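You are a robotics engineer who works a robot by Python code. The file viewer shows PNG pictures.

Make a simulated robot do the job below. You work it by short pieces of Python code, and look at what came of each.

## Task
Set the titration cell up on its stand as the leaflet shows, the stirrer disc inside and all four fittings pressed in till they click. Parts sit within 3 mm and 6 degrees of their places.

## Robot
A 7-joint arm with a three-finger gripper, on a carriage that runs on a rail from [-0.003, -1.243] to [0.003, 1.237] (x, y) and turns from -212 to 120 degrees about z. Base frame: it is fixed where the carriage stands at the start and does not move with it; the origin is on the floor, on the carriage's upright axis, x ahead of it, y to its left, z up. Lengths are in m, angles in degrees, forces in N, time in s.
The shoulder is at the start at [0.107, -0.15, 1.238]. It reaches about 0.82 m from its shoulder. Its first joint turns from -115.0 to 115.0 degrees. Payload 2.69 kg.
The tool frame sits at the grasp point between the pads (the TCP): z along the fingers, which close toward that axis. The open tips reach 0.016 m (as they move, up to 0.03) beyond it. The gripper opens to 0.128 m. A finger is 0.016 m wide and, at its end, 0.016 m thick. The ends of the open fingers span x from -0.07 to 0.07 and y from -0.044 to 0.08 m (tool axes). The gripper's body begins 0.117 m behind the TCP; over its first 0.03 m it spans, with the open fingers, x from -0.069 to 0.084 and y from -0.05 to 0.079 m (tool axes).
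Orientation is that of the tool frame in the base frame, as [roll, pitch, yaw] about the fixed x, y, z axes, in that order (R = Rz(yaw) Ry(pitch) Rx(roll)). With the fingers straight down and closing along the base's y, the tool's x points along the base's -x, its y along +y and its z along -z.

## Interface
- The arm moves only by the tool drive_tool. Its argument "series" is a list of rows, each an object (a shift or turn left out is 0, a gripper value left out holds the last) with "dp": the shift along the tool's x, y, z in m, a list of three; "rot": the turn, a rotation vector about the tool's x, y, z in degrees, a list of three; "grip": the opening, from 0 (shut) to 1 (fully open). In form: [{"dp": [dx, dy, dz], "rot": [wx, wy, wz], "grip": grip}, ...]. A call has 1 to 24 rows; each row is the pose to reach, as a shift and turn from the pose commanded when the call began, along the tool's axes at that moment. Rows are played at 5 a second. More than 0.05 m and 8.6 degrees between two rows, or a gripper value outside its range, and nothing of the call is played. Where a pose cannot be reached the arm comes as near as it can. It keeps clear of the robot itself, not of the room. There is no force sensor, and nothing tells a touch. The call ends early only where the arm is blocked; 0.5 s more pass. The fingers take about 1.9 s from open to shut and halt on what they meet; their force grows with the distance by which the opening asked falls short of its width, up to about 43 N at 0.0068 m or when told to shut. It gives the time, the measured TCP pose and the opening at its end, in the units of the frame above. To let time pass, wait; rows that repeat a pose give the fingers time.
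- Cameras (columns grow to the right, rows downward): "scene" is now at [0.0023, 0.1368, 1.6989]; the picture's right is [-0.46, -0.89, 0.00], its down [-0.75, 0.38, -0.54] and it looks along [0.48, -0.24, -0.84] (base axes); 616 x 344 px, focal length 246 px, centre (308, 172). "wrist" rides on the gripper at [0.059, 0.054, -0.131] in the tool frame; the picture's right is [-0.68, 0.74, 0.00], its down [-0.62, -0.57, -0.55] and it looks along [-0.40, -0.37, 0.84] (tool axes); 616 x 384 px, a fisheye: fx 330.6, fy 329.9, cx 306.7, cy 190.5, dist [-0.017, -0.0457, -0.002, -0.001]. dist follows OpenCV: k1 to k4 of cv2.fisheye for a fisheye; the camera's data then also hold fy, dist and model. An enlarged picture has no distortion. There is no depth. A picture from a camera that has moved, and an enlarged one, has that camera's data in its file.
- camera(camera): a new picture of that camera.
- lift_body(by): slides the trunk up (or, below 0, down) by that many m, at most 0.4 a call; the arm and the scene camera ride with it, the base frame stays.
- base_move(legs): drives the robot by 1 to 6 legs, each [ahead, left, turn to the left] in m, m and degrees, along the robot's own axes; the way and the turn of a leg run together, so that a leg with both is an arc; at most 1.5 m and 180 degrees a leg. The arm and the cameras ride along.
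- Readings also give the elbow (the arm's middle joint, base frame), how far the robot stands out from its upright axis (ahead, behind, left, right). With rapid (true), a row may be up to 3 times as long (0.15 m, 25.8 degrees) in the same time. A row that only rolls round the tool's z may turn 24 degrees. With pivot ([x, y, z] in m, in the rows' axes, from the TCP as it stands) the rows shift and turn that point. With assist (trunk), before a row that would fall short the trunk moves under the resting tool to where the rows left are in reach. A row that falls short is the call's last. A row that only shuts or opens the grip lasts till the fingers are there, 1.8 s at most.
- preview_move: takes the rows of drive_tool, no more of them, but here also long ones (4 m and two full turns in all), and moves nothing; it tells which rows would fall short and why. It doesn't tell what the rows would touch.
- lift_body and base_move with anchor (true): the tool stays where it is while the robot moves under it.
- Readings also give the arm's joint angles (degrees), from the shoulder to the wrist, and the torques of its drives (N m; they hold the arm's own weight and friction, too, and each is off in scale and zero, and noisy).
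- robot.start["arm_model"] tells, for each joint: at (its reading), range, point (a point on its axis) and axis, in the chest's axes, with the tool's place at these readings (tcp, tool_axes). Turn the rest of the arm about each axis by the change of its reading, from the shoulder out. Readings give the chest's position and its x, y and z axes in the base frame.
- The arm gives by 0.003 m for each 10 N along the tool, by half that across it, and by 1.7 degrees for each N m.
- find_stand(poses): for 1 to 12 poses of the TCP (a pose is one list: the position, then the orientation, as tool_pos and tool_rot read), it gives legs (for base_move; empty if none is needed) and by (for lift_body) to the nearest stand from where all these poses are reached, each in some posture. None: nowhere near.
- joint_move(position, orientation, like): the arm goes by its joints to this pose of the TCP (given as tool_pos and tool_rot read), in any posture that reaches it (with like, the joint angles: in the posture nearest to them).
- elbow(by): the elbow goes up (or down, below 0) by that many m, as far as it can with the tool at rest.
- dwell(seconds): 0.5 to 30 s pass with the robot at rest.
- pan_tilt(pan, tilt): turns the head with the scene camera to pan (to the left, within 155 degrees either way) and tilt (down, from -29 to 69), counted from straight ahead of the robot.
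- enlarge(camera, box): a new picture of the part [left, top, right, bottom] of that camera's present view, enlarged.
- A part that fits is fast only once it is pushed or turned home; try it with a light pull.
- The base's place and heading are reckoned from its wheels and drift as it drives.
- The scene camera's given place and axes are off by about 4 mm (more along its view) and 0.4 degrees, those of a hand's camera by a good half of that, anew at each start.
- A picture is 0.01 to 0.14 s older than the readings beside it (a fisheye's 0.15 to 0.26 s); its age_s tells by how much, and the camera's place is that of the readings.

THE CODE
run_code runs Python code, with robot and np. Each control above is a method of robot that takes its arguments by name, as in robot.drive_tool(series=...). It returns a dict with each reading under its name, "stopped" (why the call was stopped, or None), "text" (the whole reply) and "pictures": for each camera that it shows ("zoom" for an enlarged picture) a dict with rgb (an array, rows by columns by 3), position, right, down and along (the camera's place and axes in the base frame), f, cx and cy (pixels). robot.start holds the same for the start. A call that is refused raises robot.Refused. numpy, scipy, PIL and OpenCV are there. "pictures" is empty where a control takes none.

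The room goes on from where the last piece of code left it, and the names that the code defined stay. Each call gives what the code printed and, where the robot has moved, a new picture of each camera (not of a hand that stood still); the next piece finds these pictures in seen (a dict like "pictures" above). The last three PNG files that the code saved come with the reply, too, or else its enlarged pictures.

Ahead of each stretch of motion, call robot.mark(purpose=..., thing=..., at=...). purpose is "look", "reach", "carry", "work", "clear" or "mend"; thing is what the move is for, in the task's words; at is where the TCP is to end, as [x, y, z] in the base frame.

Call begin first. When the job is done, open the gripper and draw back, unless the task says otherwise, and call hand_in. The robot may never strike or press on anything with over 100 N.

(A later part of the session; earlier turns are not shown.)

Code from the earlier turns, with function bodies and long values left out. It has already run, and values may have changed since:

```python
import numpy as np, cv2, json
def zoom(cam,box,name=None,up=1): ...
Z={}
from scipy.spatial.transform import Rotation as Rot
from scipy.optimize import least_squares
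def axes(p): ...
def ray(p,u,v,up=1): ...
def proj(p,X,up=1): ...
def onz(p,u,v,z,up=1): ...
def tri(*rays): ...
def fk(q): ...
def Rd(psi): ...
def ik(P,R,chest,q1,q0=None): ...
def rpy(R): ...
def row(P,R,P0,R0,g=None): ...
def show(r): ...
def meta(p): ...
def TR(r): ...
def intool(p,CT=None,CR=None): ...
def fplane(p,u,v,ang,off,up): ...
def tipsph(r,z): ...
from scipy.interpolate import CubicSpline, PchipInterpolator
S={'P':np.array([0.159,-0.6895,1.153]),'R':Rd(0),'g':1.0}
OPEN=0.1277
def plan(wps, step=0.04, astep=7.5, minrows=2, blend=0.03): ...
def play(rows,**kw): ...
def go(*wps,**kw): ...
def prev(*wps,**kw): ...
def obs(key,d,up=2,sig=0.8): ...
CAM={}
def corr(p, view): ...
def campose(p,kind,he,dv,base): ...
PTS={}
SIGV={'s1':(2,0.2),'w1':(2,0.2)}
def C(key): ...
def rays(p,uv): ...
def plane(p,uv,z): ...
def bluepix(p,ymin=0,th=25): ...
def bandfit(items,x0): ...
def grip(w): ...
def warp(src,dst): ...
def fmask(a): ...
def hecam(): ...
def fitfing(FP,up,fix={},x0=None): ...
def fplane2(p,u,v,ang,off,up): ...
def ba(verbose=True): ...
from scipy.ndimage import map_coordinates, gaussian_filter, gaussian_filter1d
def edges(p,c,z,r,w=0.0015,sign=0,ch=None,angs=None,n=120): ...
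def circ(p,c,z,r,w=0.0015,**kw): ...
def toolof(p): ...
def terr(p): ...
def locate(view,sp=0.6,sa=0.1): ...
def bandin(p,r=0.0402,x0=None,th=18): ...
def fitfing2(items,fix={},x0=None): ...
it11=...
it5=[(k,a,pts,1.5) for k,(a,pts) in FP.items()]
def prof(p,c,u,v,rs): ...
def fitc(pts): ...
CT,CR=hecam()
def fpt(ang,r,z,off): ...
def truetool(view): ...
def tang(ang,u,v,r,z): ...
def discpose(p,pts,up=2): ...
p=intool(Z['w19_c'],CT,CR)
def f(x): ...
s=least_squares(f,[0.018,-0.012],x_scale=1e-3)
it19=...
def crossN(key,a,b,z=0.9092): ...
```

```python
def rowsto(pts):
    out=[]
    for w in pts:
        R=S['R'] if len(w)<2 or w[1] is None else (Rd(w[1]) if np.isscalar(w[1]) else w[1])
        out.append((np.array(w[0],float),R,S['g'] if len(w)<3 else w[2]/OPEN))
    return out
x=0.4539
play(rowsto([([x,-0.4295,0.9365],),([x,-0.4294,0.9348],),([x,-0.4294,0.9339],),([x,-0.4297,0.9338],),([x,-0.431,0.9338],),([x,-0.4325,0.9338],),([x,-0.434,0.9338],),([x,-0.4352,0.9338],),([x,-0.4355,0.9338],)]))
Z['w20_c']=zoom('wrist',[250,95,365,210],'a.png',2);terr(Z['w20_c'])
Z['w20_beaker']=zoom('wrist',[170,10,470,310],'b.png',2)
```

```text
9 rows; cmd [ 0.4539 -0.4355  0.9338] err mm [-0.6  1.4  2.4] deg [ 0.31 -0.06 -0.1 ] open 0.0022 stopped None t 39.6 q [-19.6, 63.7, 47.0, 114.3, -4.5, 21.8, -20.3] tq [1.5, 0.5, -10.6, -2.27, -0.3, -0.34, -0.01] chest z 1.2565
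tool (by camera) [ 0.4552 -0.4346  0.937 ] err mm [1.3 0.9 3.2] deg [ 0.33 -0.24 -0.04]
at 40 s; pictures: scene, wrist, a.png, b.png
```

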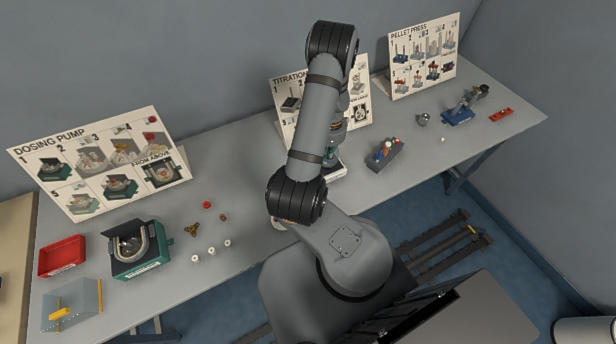

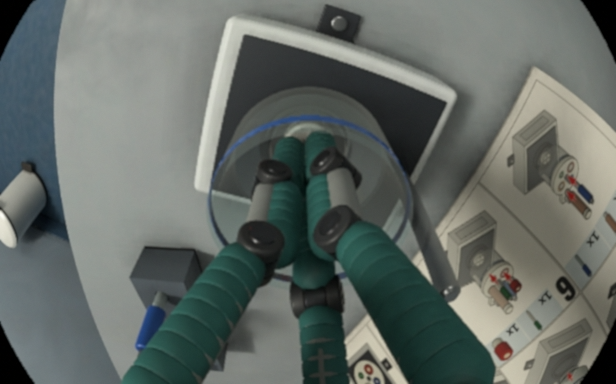

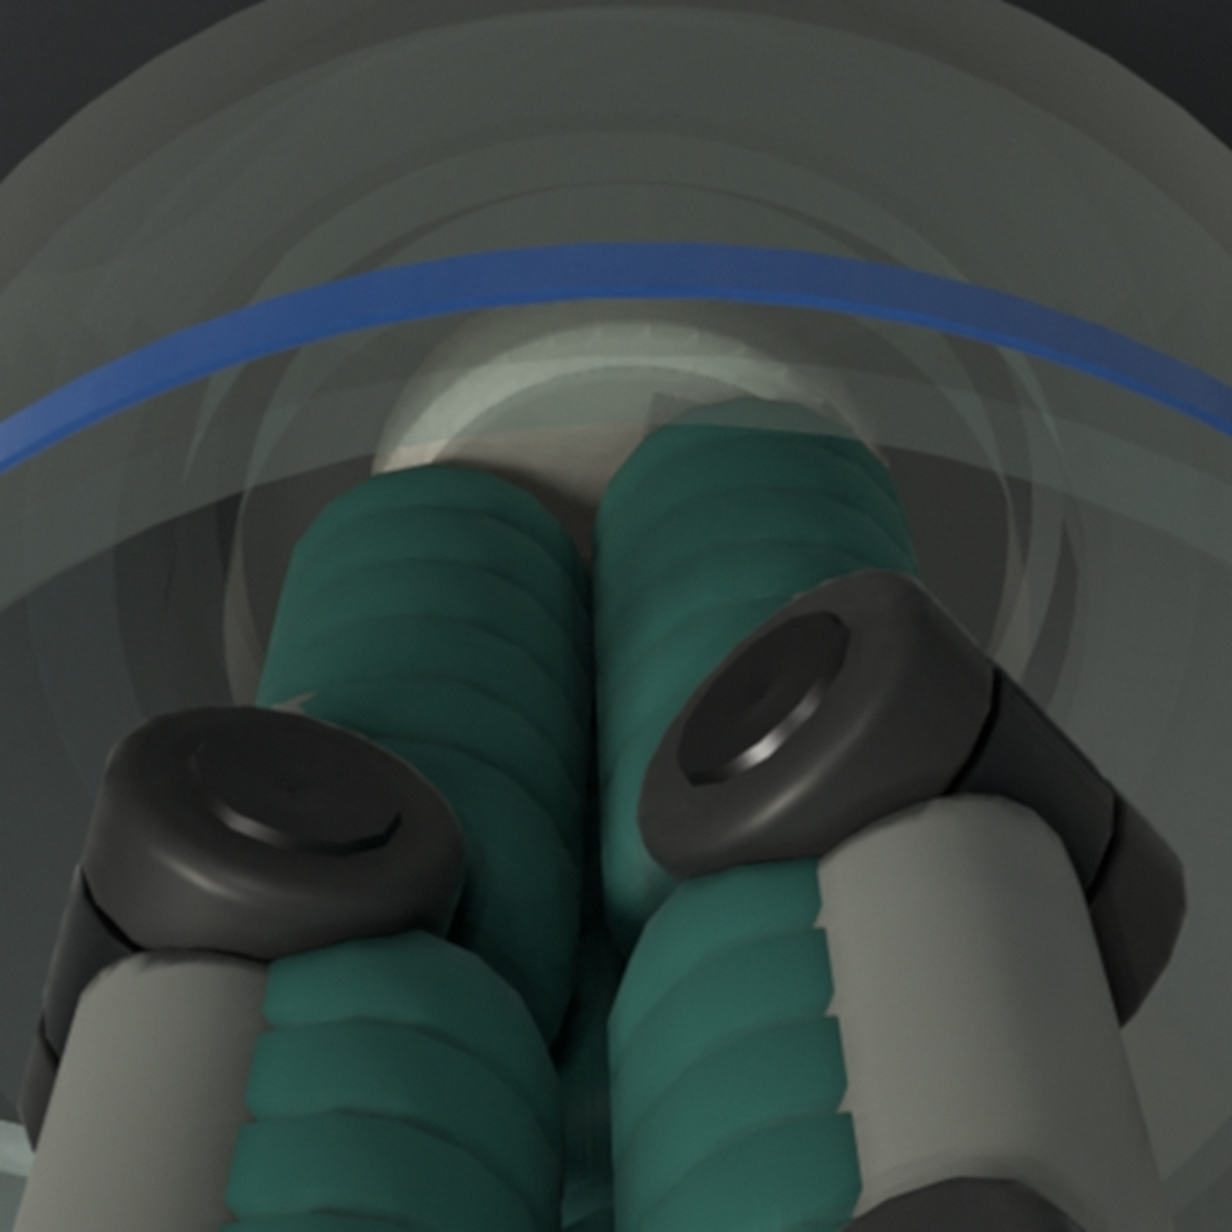

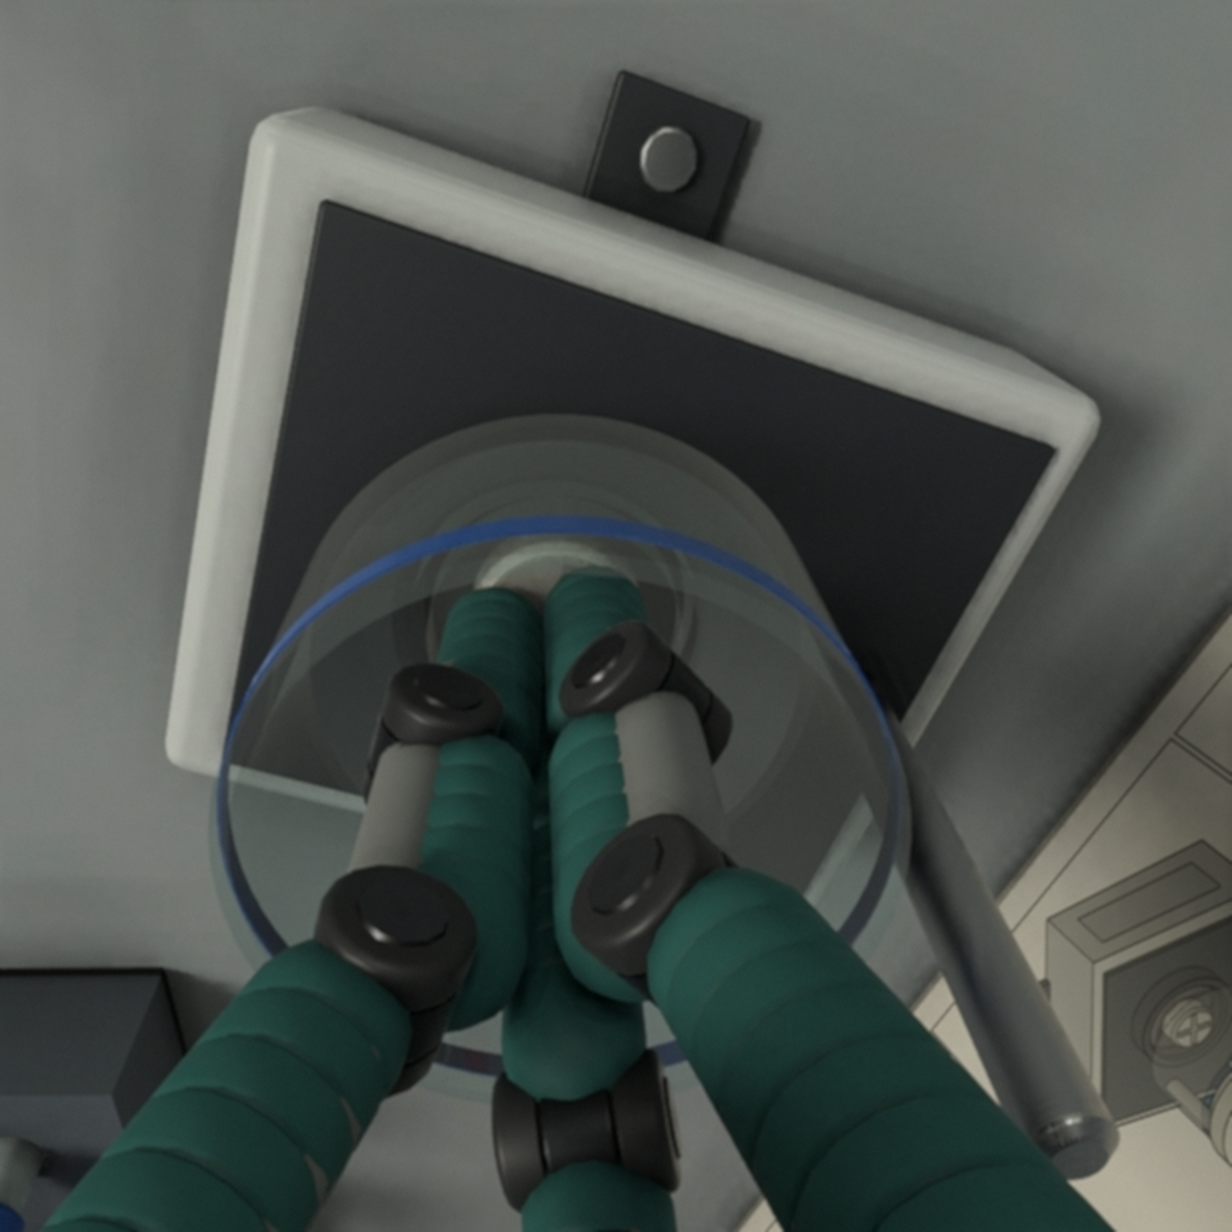

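```python
obs('w20_beaker',dict(FL=(323,201),BL=(1058,448),screw=(669,159),tab2=(622,70),tab1=(751,119),rb2=(162,969),rk2=(112,1093)))
locate('w20',0.8,0.08);truetool('w20')
print(bandin(C('w20_beaker'),x0=np.array([0.454,-0.434,0.964])))
print(onz(C('w20_c'),654,392,0.9092,2)-onz(C('w19_c'),655,341,0.9092,2))
```

```text
w20 dv [-0.67  0.42 -0.22 -0.03  0.04  0.01] res [ 0.5 -0.1 -0.7 -0.5 -0.2 -0.3  0.8  0.5 -0.6 -0.5  0.8 -0.4 -0.9  1.4]
w20 true tool [ 0.4542 -0.4344  0.9369] minus cmd mm [0.3 1.1 3.1] deg [ 0.3  -0.2  -0.03]
(array([ 0.4547, -0.434 ,  0.9641]), np.float64(0.5447359969698956))
[ 0.0002 -0.0042  0.    ]
at 40 s; pictures: none, as the robot has not moved
```

```python
x=0.4539
play(rowsto([([x,-0.4359,0.9342],),([x,-0.4359,0.9355],),([x,-0.4357,0.938],),([x,-0.435,0.945],),([x,-0.434,0.96],),([x,-0.434,0.98],),([x,-0.434,0.998],),([x,-0.434,1.008],),([x,-0.434,1.011],)]))
Z['w21_c']=zoom('wrist',[265,62,350,147],'a.png',2);terr(Z['w21_c'])
Z['w21_beaker']=zoom('wrist',[185,15,445,275],'b.png',2)
```

```text
9 rows; cmd [ 0.4539 -0.434   1.011 ] err mm [ 1.1 -0.8 -1.4] deg [ 0.22 -0.01 -0.1 ] open 0.0042 stopped None t 41.9 q [-17.7, 61.2, 33.9, 115.9, -8.6, 35.1, -22.5] tq [0.27, 0.19, -12.06, -2.79, 0.04, 0.03, -0.01] chest z 1.2558
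tool (by camera) [ 0.4546 -0.4363  1.0101] err mm [ 0.7 -2.3 -0.9] deg [ 0.16 -0.11 -0.09]
at 42 s; pictures: scene, wrist, a.png, b.png
```

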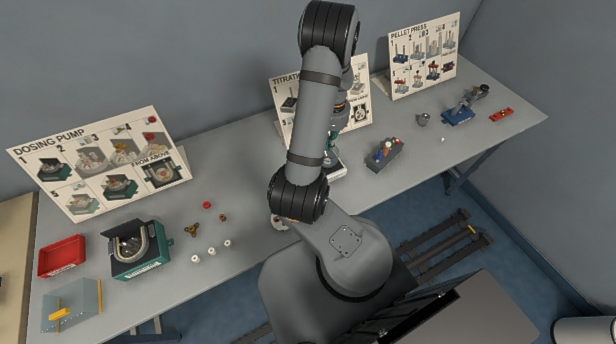

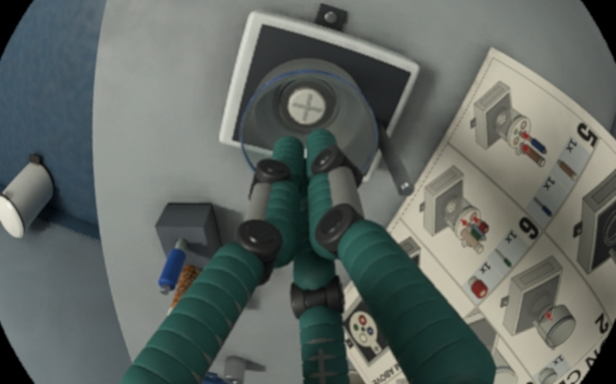

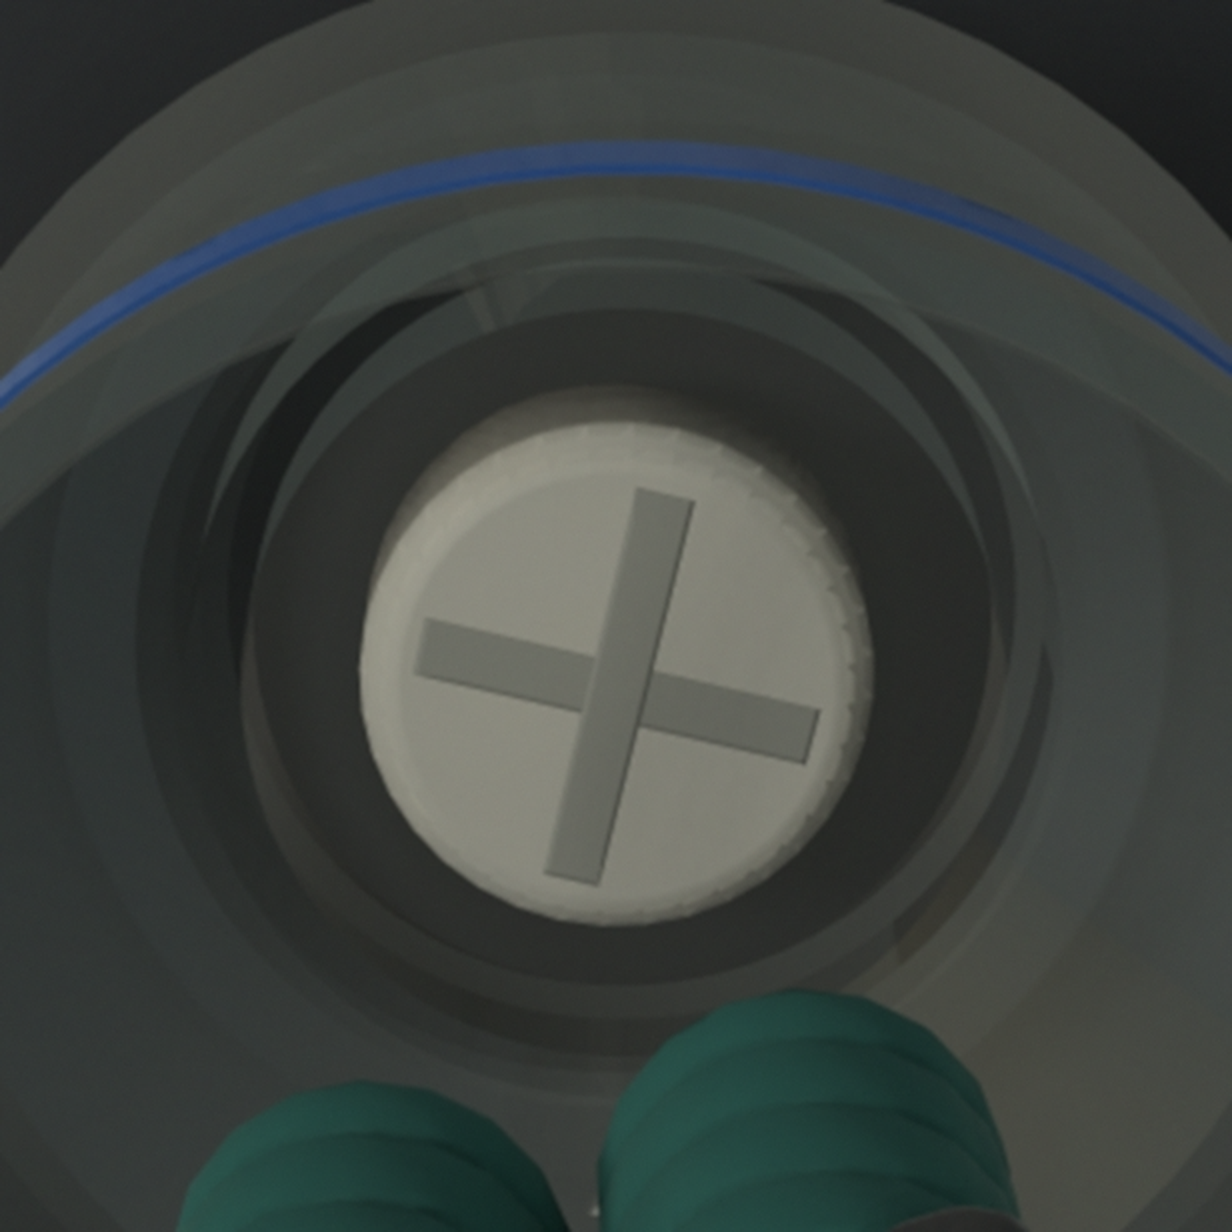

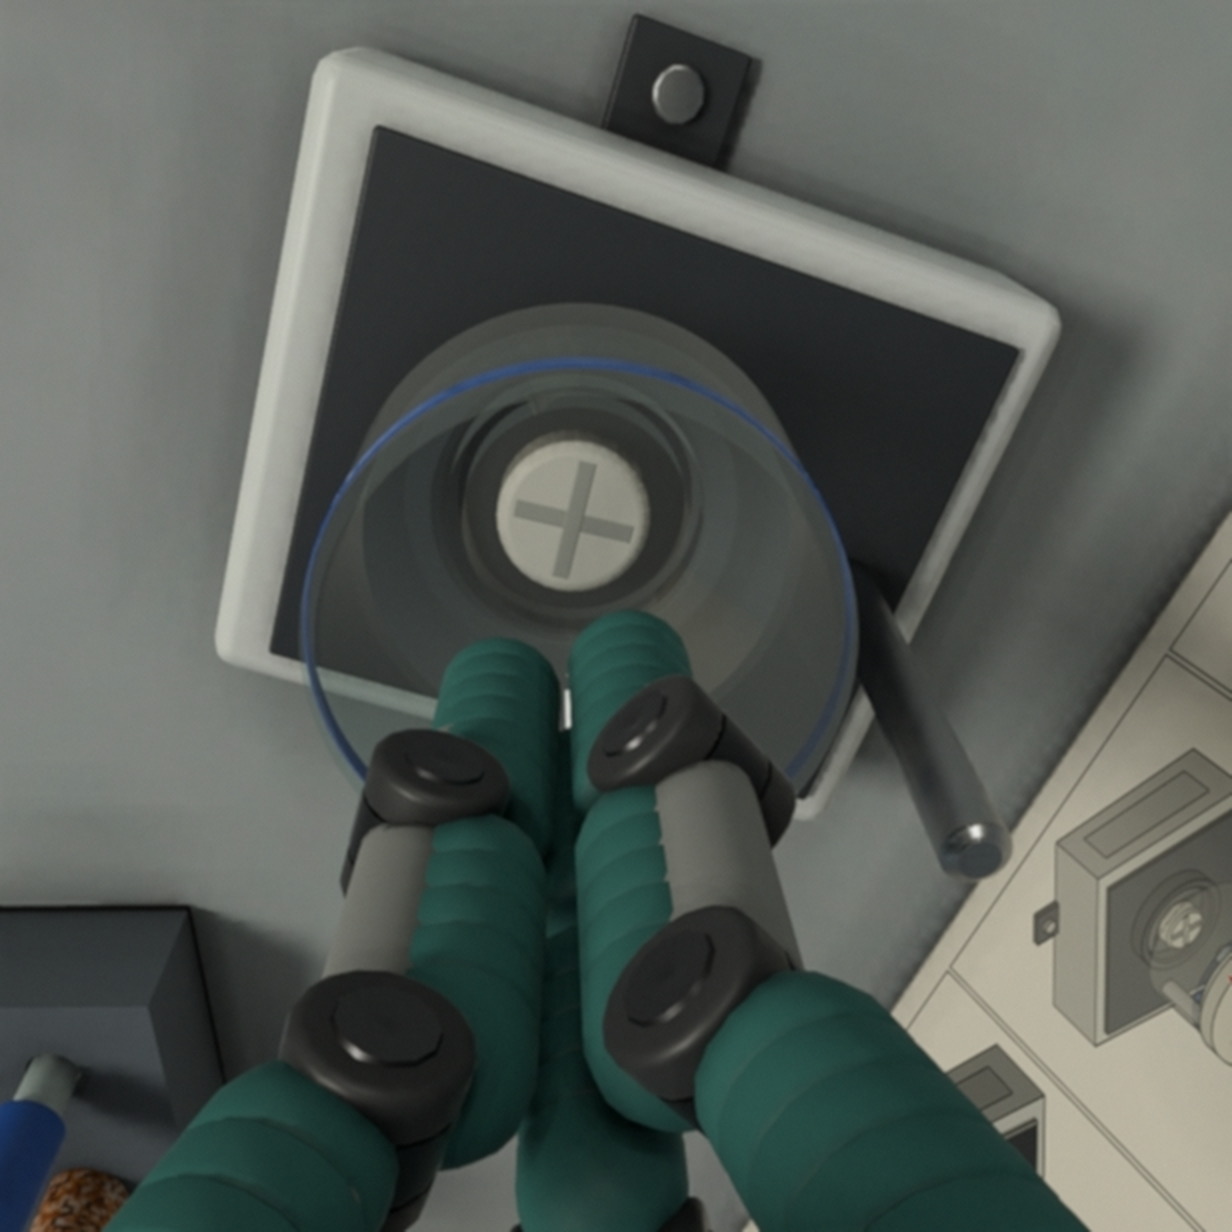

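```python
obs('w21_beaker',dict(FL=(377,127),FR=(270,651),BL=(1021,350),screw=(680,95),tab2=(637,15),tab1=(752,57),rod=(977,859),rb2=(189,906),rk2=(149,1005)))
locate('w21',0.8,0.08);truetool('w21')
print('beaker',bandin(C('w21_beaker'),x0=np.array([0.454,-0.434,0.964])),'disc',onz(C('w21_c'),618,692,0.9092,2))
robot.mark(purpose='reach',thing='lid',at=[0.3336,-0.1857,0.881])
W=(([0.43,-0.39,1.025],-37,0.025),([0.365,-0.26,0.985],-72,0.085),([0.3331,-0.1850,0.925],-89,0.104))
prev(*W);go(*W)
Z['w22_lid']=zoom('wrist',[185,35,445,295],'a.png',2);terr(Z['w22_lid'])
```

```text
w21 dv [-0.08  2.09  0.43 -0.02  0.03  0.03] res [ 0.2 -0.2  0.7  0.8  0.1 -0.5 -0.7 -0.5  0.5 -0.   0.1  0.5  0.1 -0.7  0.1 -0.2 -1.3  1.3]
w21 true tool [ 0.4542 -0.4345  1.0107] minus cmd mm [ 0.3 -0.5 -0.3] deg [ 0.13 -0.08 -0.05]
beaker (array([ 0.455 , -0.4341,  0.9635]), np.float64(0.3974634311143568)) disc [ 0.4545 -0.4338  0.9092]
11 every row is in reach
11 rows; cmd [ 0.3331 -0.185   0.925 ] err mm [ 0.8 -1.5  0.9] deg [ 0.2  0.1 -0.2] open 0.1033 stopped None t 44.4 q [-79.4, 99.5, 44.2, 135.6, 16.1, 0.5, 52.9] tq [0.47, -0.22, -11.04, -0.16, -0.01, -0.02, -0.03] chest z 1.2561
tool (by camera) [ 0.3344 -0.186   0.9261] err mm [ 1.3 -1.   1.1] deg [ 0.18  0.05 -0.13]
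at 44 s; pictures: scene, wrist, a.png
```

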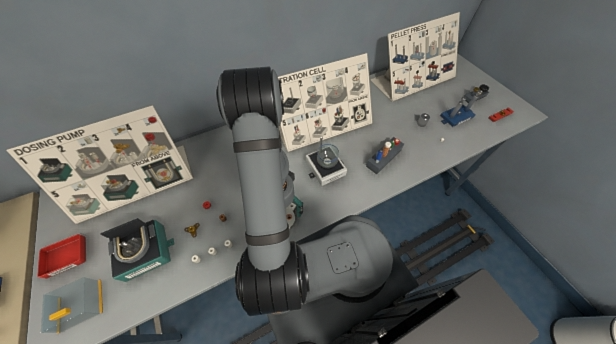

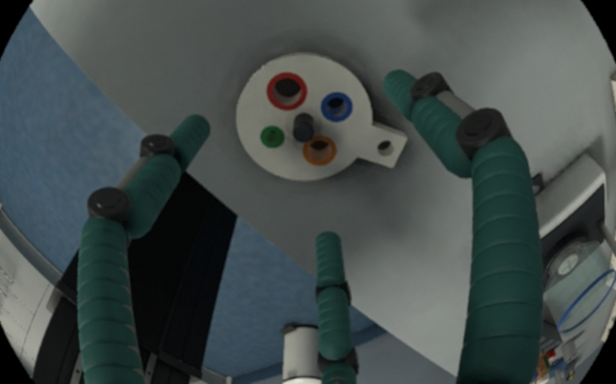

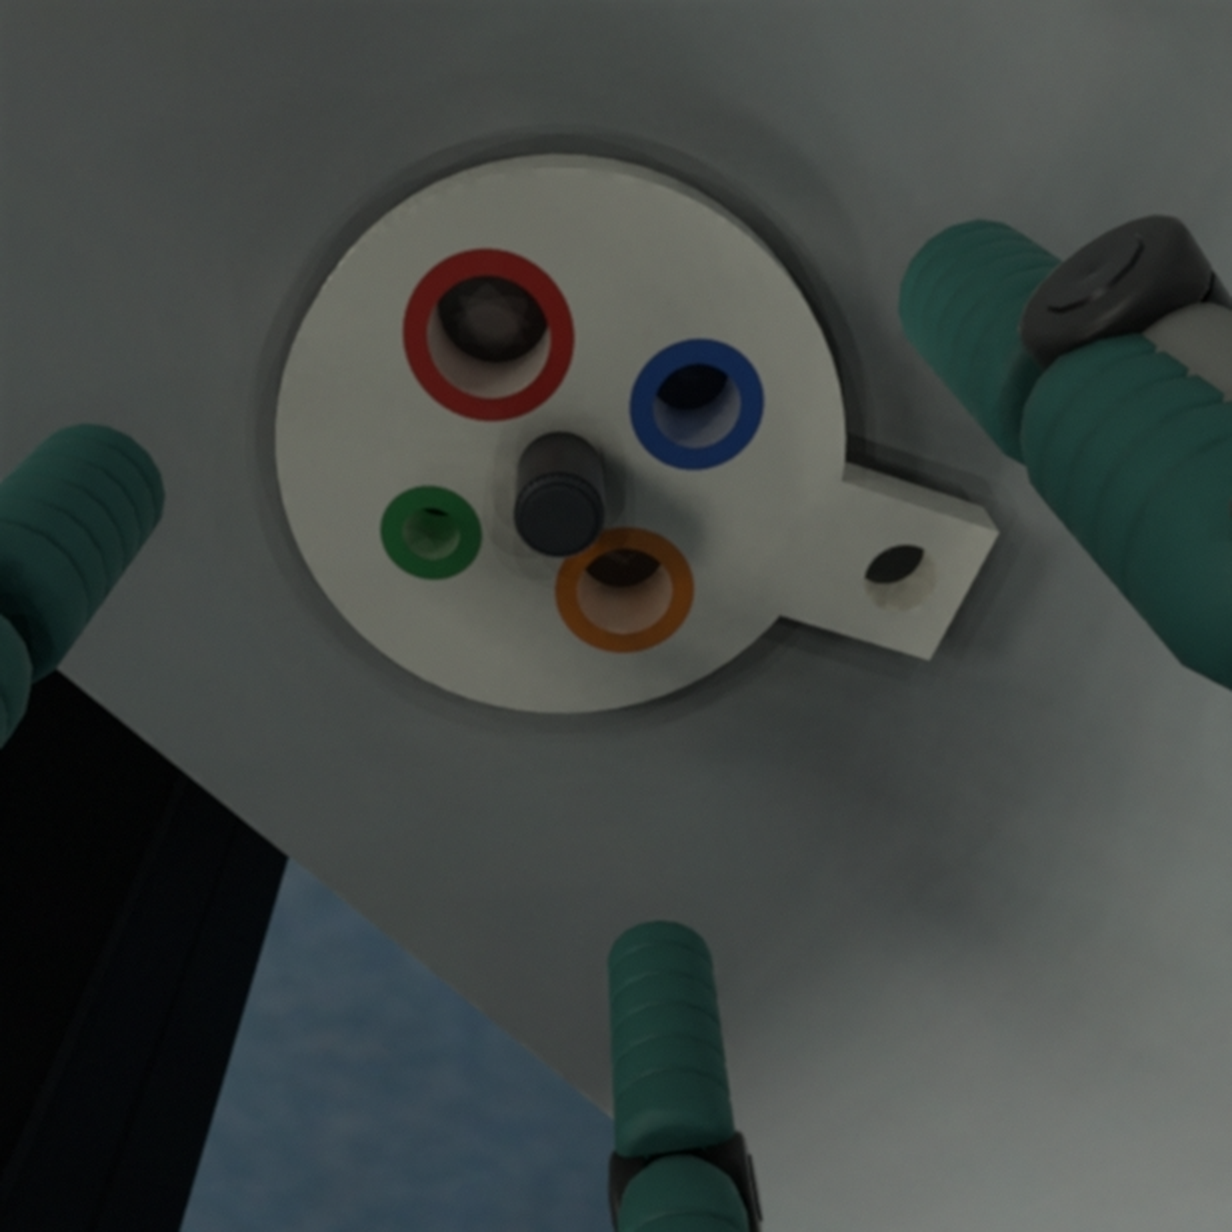

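```python
LID={'red':((-0.016,0.016),0.0123,0.0088,(1,-1,0)),'orange':((0.016,-0.016),0.0111,0.0076,(1,0,-1)),'blue':((0.016,0.016),0.0099,0.0064,(-1,0,1)),'green':((-0.016,-0.016),0.0079,0.0044,(-1,1,0))}
def lidR(x): return Rot.from_rotvec([x[4],x[5],0],degrees=True).as_matrix()@Rot.from_euler('z',x[3],degrees=True).as_matrix()
def lidfit(pics,x0,rings=('red','orange','blue','green'),outer=True,tiltsig=5,w0=0.002,zsig=10,draw=None,up=2):
    # x: centre of top face (mm), yaw, tilt x, tilt y
    x=np.array(x0,float);pics=pics if isinstance(pics,list) else [pics]
    for it,w in enumerate((w0,0.0009,0.0005)):
        R=lidR(x);data=[]
        for p in pics:
            a=p['rgb'].astype(float);feats=[]
            for n in rings:
                c,ro,ri,ch=LID[n];g=gaussian_filter(a@np.array(ch,float),0.8);feats+=[(c,ro,g,-1),(c,ri,g,1)][:(1 if it==0 else 2)]
            if outer: feats.append(((0,0),0.043,gaussian_filter(a.mean(2),0.8),-1))
            for c,r_,g,sg in feats:
                rs=np.linspace(r_-w,r_+w,41);uvs=[];sts=[]
                for t in np.linspace(0,2*np.pi,72,endpoint=False):
                    if r_>0.04 and (np.cos(t)>0.9 or (R@[np.cos(t),np.sin(t),0])@(p['position']-x[:3]*1e-3)<-1): continue
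                    X=np.c_[c[0]+rs*np.cos(t),c[1]+rs*np.sin(t),0*rs]@R.T+x[:3]*1e-3;uv=proj(p,X)
                    if uv.min()<2 or uv[:,0].max()>g.shape[1]-2 or uv[:,1].max()>g.shape[0]-2: continue
                    v=map_coordinates(g,[uv[:,1]-.5,uv[:,0]-.5],order=1);d=sg*gaussian_filter1d(v,2,order=1);i=np.argmax(d)
                    if 2<i<38 and sg*(v[-1]-v[0])>6:
                        o=0.5*(d[i-1]-d[i+1])/(d[i-1]-2*d[i]+d[i+1]-1e-9);uvs.append(uv[i]+o*(uv[i+1]-uv[i]))
                if uvs: data.append((p,np.array(c),r_,rays(p,np.array(uvs)),np.array(uvs)))
        def f(x):
            R=lidR(x);out=[]
            for p,c,r_,D,_ in data:
                o=(p['position']-x[:3]*1e-3)@R;d=D@R;X=o+d*(-o[2]/d[:,2])[:,None];out.append((np.linalg.norm(X[:,:2]-c,axis=1)-r_)*1e4)
            return np.r_[np.concatenate(out),x[4:]/tiltsig,(x[2]-x0[2])/zsig]
        s=least_squares(f,x,loss='cauchy',f_scale=1);x=s.x
    print('lid',x.round(2),'inliers',(np.abs(s.fun)<1.5).sum(),'/',len(s.fun))
    return x
def lidpt(x,q): return lidR(x)@np.array([q[0],q[1],q[2] if len(q)>2 else 0])+x[:3]*1e-3
x22=lidfit(C('w22_lid'),[333.8,-185.7,867.3,-59,0,0])
x3=lidfit(C('w3_lid'),[333.8,-185.7,867.3,-59,0,0])
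print('thole',lidpt(x22,(0.057,0)),circ(C('w22_lid'),lidpt(x22,(0.057,0)),x22[2]*1e-3,0.0058,sign=1))
```

```text
lid [ 335.04 -181.6   863.56  -60.11    0.16   -0.15] inliers 510 / 622
lid [ 334.07 -185.63  867.65  -59.18    0.02   -0.05] inliers 572 / 619
thole [ 0.3635 -0.231   0.8635] (array([ 0.3635, -0.2309,  0.0057]), 82, 120)
at 44 s; pictures: none, as the robot has not moved
```

```python
def plan(wps,step=0.04,astep=7.5,minrows=2,settle=True):
    Ps=[S['P']];Rs=[S['R']];Gs=[S['g']]
    for w in wps:
        Ps.append(np.array(w[0],float));R=w[1]
        Rs.append(Rs[-1] if R is None else (Rd(R) if np.isscalar(R) else R))
        Gs.append(Gs[-1] if len(w)<3 or w[2] is None else w[2]/OPEN)
    V=np.array([Rot.from_matrix(R@Rs[0].T).as_rotvec(degrees=True) for R in Rs])
    X=np.c_[np.array(Ps),V,Gs]
    def dist(Y): return np.maximum(np.maximum(np.linalg.norm(np.diff(Y[:,:3],axis=0),axis=1)/step,np.linalg.norm(np.diff(Y[:,3:6],axis=0),axis=1)/astep),np.abs(np.diff(Y[:,6]))/0.12)+1e-9
    s=np.r_[0,np.cumsum(np.maximum(dist(X),1e-3))]
    f=PchipInterpolator(s,X,axis=0);ss=np.linspace(0,s[-1],600)
    c=np.r_[0,np.cumsum(dist(f(ss)))];L=c[-1]
    n=max(minrows,int(np.ceil(L)))
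    while True:
        k=np.arange(n);tail=np.array([0.04,0.25,0.6,1] if settle else [0.3,0.7,1,1])
        w=np.minimum(np.array([0.4,0.8,1])[np.minimum(k,2)],tail[np.minimum(n-1-k,3)])
        if w.sum()>=L: break
        n+=1
    u=np.cumsum(w)/w.sum()*L
    Y=f(np.interp(u,c,ss));Y[-1]=X[-1]
    return [(y[:3],Rot.from_rotvec(y[3:6],degrees=True).as_matrix()@Rs[0],float(np.clip(y[6],0,1))) for y in Y]
go(([0.3332,-0.1849,0.880],-89,0.097),step=0.018)
Z['w23_lid']=zoom('wrist',[185,35,445,295],'a.png',2);terr(Z['w23_lid'])
x23=lidfit(C('w23_lid'),[333.8,-185.7,867.3,-59,0,0])
```

```text
6 rows; cmd [ 0.3332 -0.1849  0.88  ] err mm [0.1 0.1 0.4] deg [ 0.2  0.1 -0.2] open 0.0974 stopped None t 46.4 q [-90.9, 109.2, 54.9, 124.6, 18.0, 0.8, 52.7] tq [-0.43, 0.16, -11.9, -0.72, 0.03, -0.03, -0.02] chest z 1.2561
tool (by camera) [ 0.3361 -0.1848  0.8813] err mm [2.9 0.1 1.3] deg [ 0.23  0.07 -0.17]
lid [ 336.14 -185.7   867.04  -59.3     0.13   -0.07] inliers 541 / 590
at 46 s; pictures: scene, wrist, a.png
```

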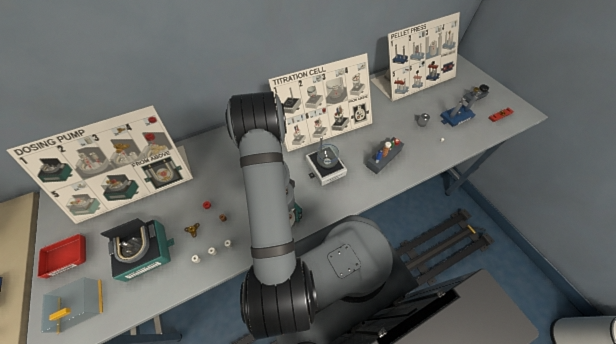

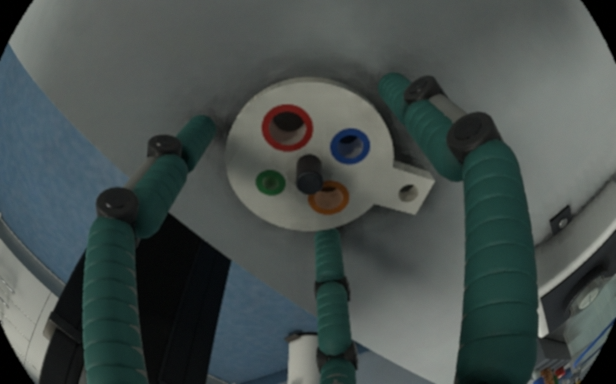

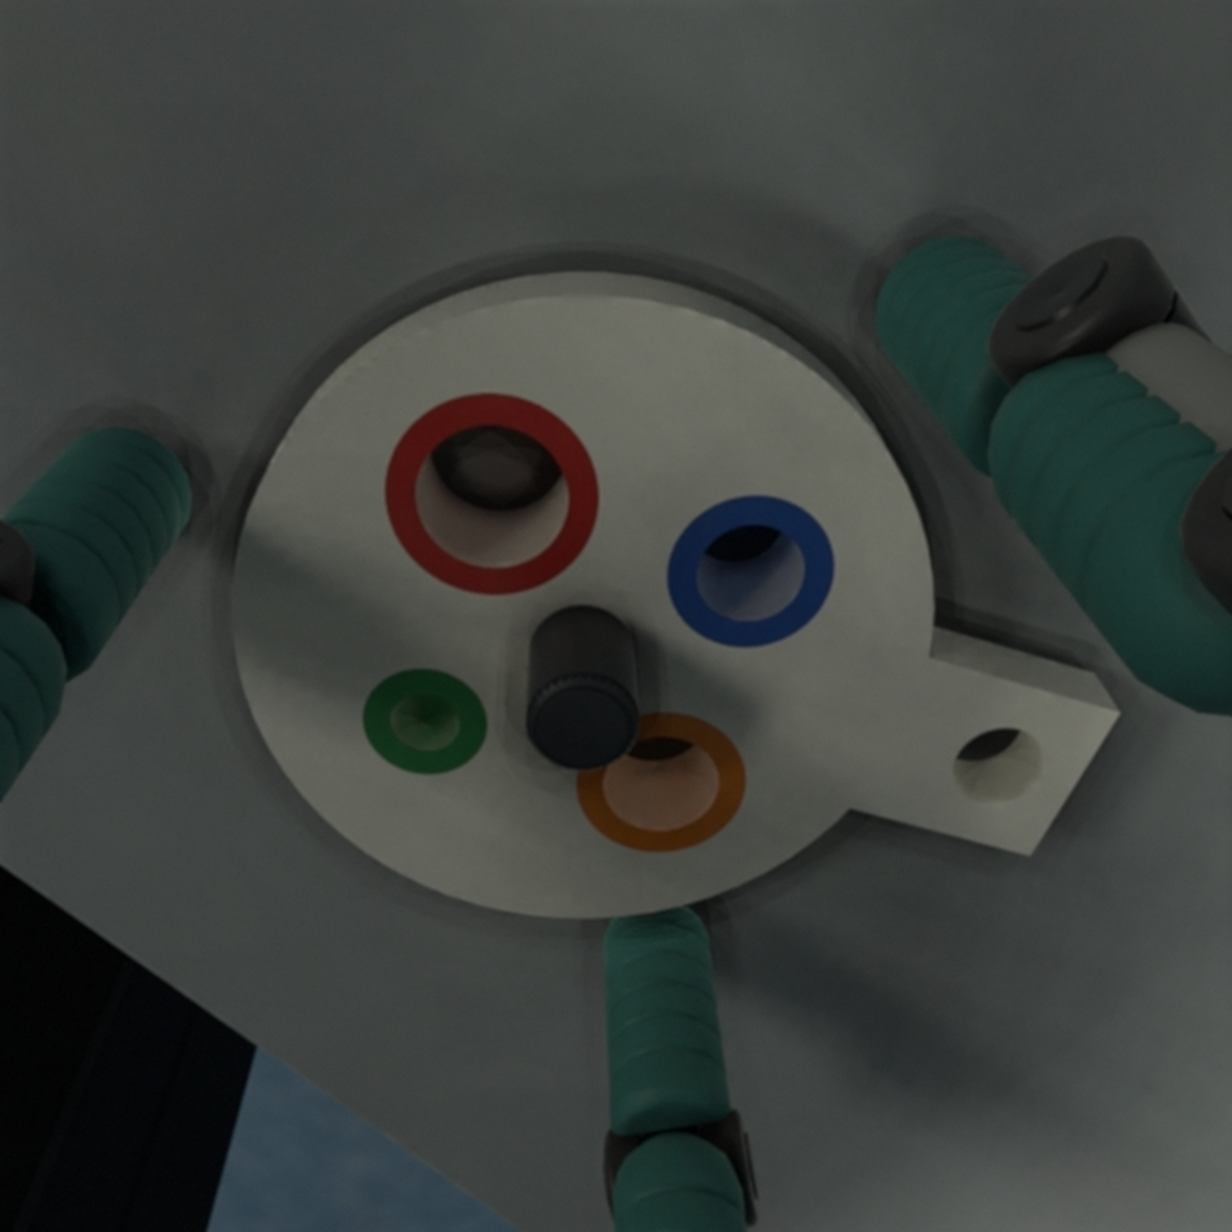

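```python
grip(0.075)
robot.mark(purpose='carry',thing='lid',at=[0.454,-0.434,0.995])
W=(([0.334,-0.186,0.915],-88),([0.36,-0.24,1.0],-70),([0.43,-0.38,1.04],-38),([0.4535,-0.433,1.028],-29.9))
prev(*W,step=0.032);go(*W,step=0.032)
Z['w24_lid']=zoom('wrist',[170,20,470,320],'a.png',2);terr(Z['w24_lid'])
x24=lidfit(C('w24_lid'),[454.3,-434,1014.5,0,0,0],w0=0.003)
```

```text
1 rows; cmd [ 0.3332 -0.1849  0.88  ] err mm [ 0.4 -0.2  0.7] deg [ 0.1  0.  -0.2] open 0.0847 stopped None t 47.4 q [-90.7, 108.9, 54.8, 124.8, 18.1, 0.5, 52.8] tq [0.2, -0.2, -11.35, -0.14, -0.08, 0.25, -0.04] chest z 1.2561
15 every row is in reach
15 rows; cmd [ 0.4535 -0.433   1.028 ] err mm [ 1.3 -0.9  1.4] deg [0.29 0.3  0.1 ] open 0.0847 stopped None t 50.7 q [-26.8, 71.8, 34.2, 108.6, -11.2, 43.5, -26.4] tq [-0.21, 0.05, -12.55, -4.0, 0.16, -0.04, 0.03] chest z 1.2557
tool (by camera) [ 0.4558 -0.4329  1.028 ] err mm [ 2.3  0.1 -0. ] deg [0.31 0.1  0.13]
lid [ 455.41 -432.82 1013.83    0.4     0.17    0.11] inliers 522 / 611
at 51 s; pictures: scene, wrist, a.png
```

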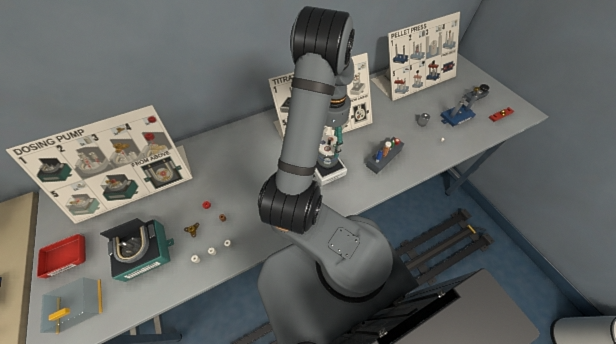

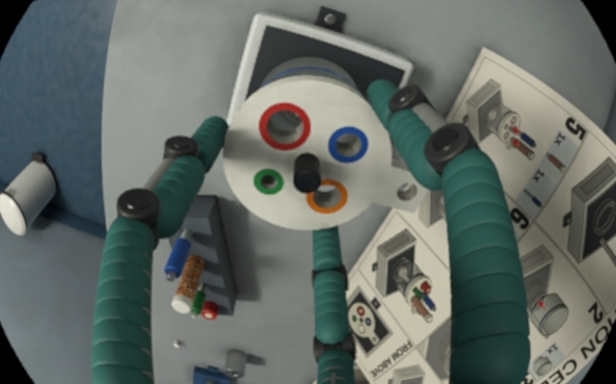

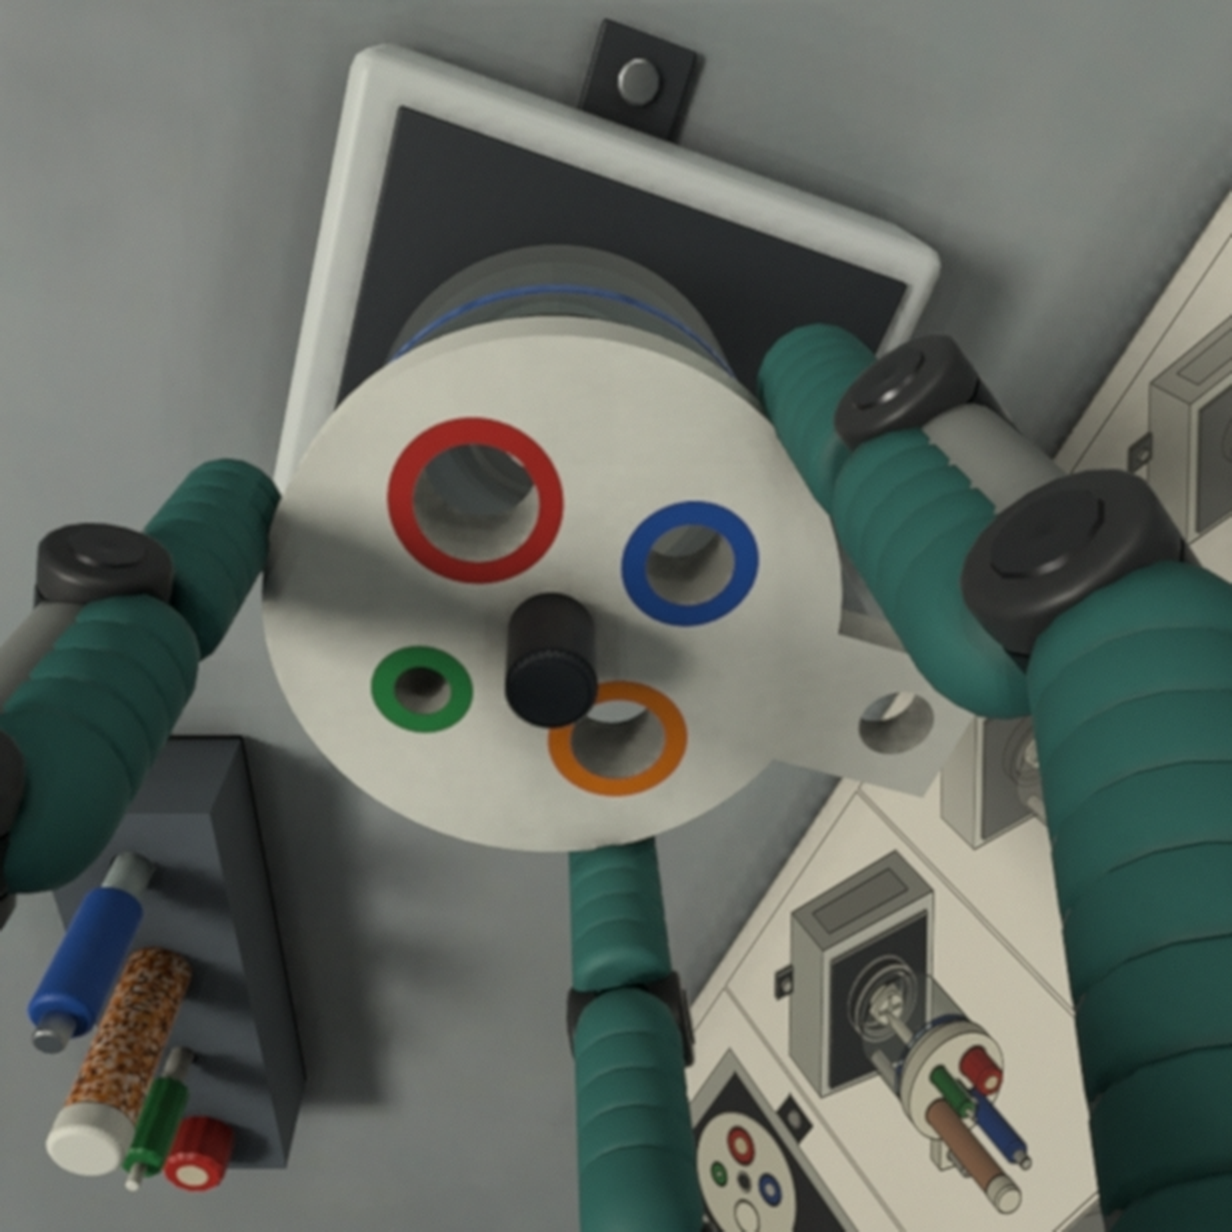

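```python
obs('w24_lid',dict(FL=(401,106),BL=(907,284),screw=(638,82),tab2=(606,18),tab1=(700,53),rb2=(242,737),rk2=(207,812),rk4=(286,1168),btop=(50,1042),gtop=(133,1184),rtop=(194,1175),otop=(86,1150)))
for v in ('w13','w14','w17','w19','w20','w21','w24'): SIGV[v]=(0.9,0.06)
for v in ('w2','w3','w5','w8','w9','w11','w0'): SIGV[v]=(0.9,0.06)
ba()
truetool('w24')
x24=lidfit(C('w24_lid'),x24);print('tab hole',lidpt(x24,(0.057,0)),'rod',PTS['rod'])
print('beaker',bandin(C('w21_beaker'),x0=np.array([0.454,-0.434,0.964])),[circ(C(k),[0.454,-0.434],0.904,0.0255,sign=1) for k in ('w5_ring','w2_stand')])
```

```text
rms 0.51 he [ 4.81  2.43 -7.2  -0.02 -0.18  0.15] [-0.3  -0.19 -1.54  0.02 -0.05  0.12] CT [ 0.0589  0.054  -0.1309] base [-0.18  0.45 -0.02]
  s0 [-0.09 -0.05 -0.02  0.01 -0.    0.01]
  s1 [-0.59 -0.05  0.59  0.05 -0.03 -0.05]
  w0 [ 0.27  0.18  1.26  0.03 -0.05 -0.02]
  w1 [ 0.79  9.86  1.32 -0.1   0.13  0.06]
  w11 [-0.06 -0.73 -0.45  0.01  0.01 -0.02]
  w13 [ 0.45  0.22  0.29 -0.02  0.01  0.02]
  w14 [-0.9   0.14  0.05 -0.01  0.02 -0.01]
  w17 [ 0.37 -0.11 -0.75  0.   -0.   -0.01]
  w19 [ 1.5  -0.76  0.25  0.01 -0.02  0.02]
  w2 [ 1.22  1.03 -0.5   0.04  0.02  0.09]
  w20 [-0.58  0.13 -0.39 -0.01  0.01  0.01]
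  w21 [-0.01  1.82  0.32 -0.01  0.01  0.02]
  w24 [-1.86  0.28  1.67 -0.01  0.02 -0.08]
  w3 [-0.14 -0.7   0.35 -0.05 -0.04 -0.07]
  w5 [-0.32 -0.03 -0.39  0.05 -0.01  0.08]
  w8 [ 1.14  0.21 -0.62  0.03 -0.   -0.02]
  w9 [-0.67 -1.49 -0.66 -0.01  0.01 -0.02]
bad []
red [ 0.3392 -0.1637  0.8674]; green [ 0.3118 -0.1802  0.8673]; orange [ 0.3281 -0.2077  0.8674]; blue [ 0.3558 -0.1913  0.8674]; knob [ 0.3335 -0.1858  0.8848]; c1 [ 0.3657 -0.2152  0.8674]; c2 [ 0.3447 -0.2277  0.8672]; FL [ 0.4049 -0.3843  0.8943]; FR [ 0.4045 -0.4836  0.8944]; BL [ 0.5243 -0.3845  0.8943]; BR [ 0.5239 -0.4839  0.8944]; screw [ 0.4547 -0.366   0.8566]; tab1 [ 0.4663 -0.3563  0.8527]; tab2 [ 0.4431 -0.3563  0.852 ]; rod [ 0.5112 -0.4344  0.9955]; disc [ 0.3032 -0.4212  0.861 ]; btop [ 0.3721 -0.6161  0.9642]; otop [ 0.3856 -0.6587  0.965 ]; gtop [ 0.3969 -0.6981  0.948 ]; rk2 [ 0.3921 -0.5868  0.894 ]; rb2 [ 0.392  -0.5869  0.8511]; rk4 [ 0.4454 -0.7545  0.8941]; rtop [ 0.412  -0.7423  0.9123]; rk1 [ 0.3389 -0.6037  0.894 ]; rk3 [ 0.392  -0.7714  0.894 ]; rb1 [ 0.3391 -0.6036  0.851 ]; t1 [ 0.379  -0.2382  0.8673]; t2 [ 0.3584 -0.2505  0.8671]; thole [ 0.3631 -0.2347  0.8672]; 
w24 true tool [ 0.4535 -0.4329  1.0297] minus cmd mm [0.  0.1 1.7] deg [0.29 0.13 0.06]
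lid [ 453.36 -432.59 1015.49    0.32    0.17    0.15] inliers 522 / 611
tab hole [ 0.5104 -0.4323  1.0153] rod [ 0.5112 -0.4344  0.9955]
beaker (array([ 0.4551, -0.4343,  0.9634]), np.float64(0.39747226547919806)) [(array([ 0.4536, -0.4335,  0.0252]), 63, 120), (array([ 0.4535, -0.4338,  0.0251]), 55, 120)]
at 51 s; pictures: none, as the robot has not moved
```

```python
go(([0.4544,-0.434,1.023],-30.2),([0.4544,-0.434,1.004],-30.2),step=0.006)
Z['w25_lid']=zoom('wrist',[170,10,470,310],'a.png',2);terr(Z['w25_lid'])
x25=lidfit(C('w25_lid'),[454.3,-434,991,0,0,0],w0=0.003)
```

```text
7 rows; cmd [ 0.4544 -0.434   1.004 ] err mm [ 0.8 -0.9 -0.6] deg [ 0.14  0.04 -0.1 ] open 0.0847 stopped None t 52.3 q [-27.3, 72.4, 38.1, 108.7, -9.8, 38.8, -24.7] tq [-0.49, -0.22, -12.89, -3.64, -0.06, 0.05, 0.05] chest z 1.2557
tool (by camera) [ 0.4549 -0.434   1.0048] err mm [0.5 0.  0.8] deg [ 0.2   0.04 -0.06]
lid [ 454.49 -433.86  990.67   -0.11    0.12    0.08] inliers 511 / 614
at 52 s; pictures: scene, wrist, a.png
```

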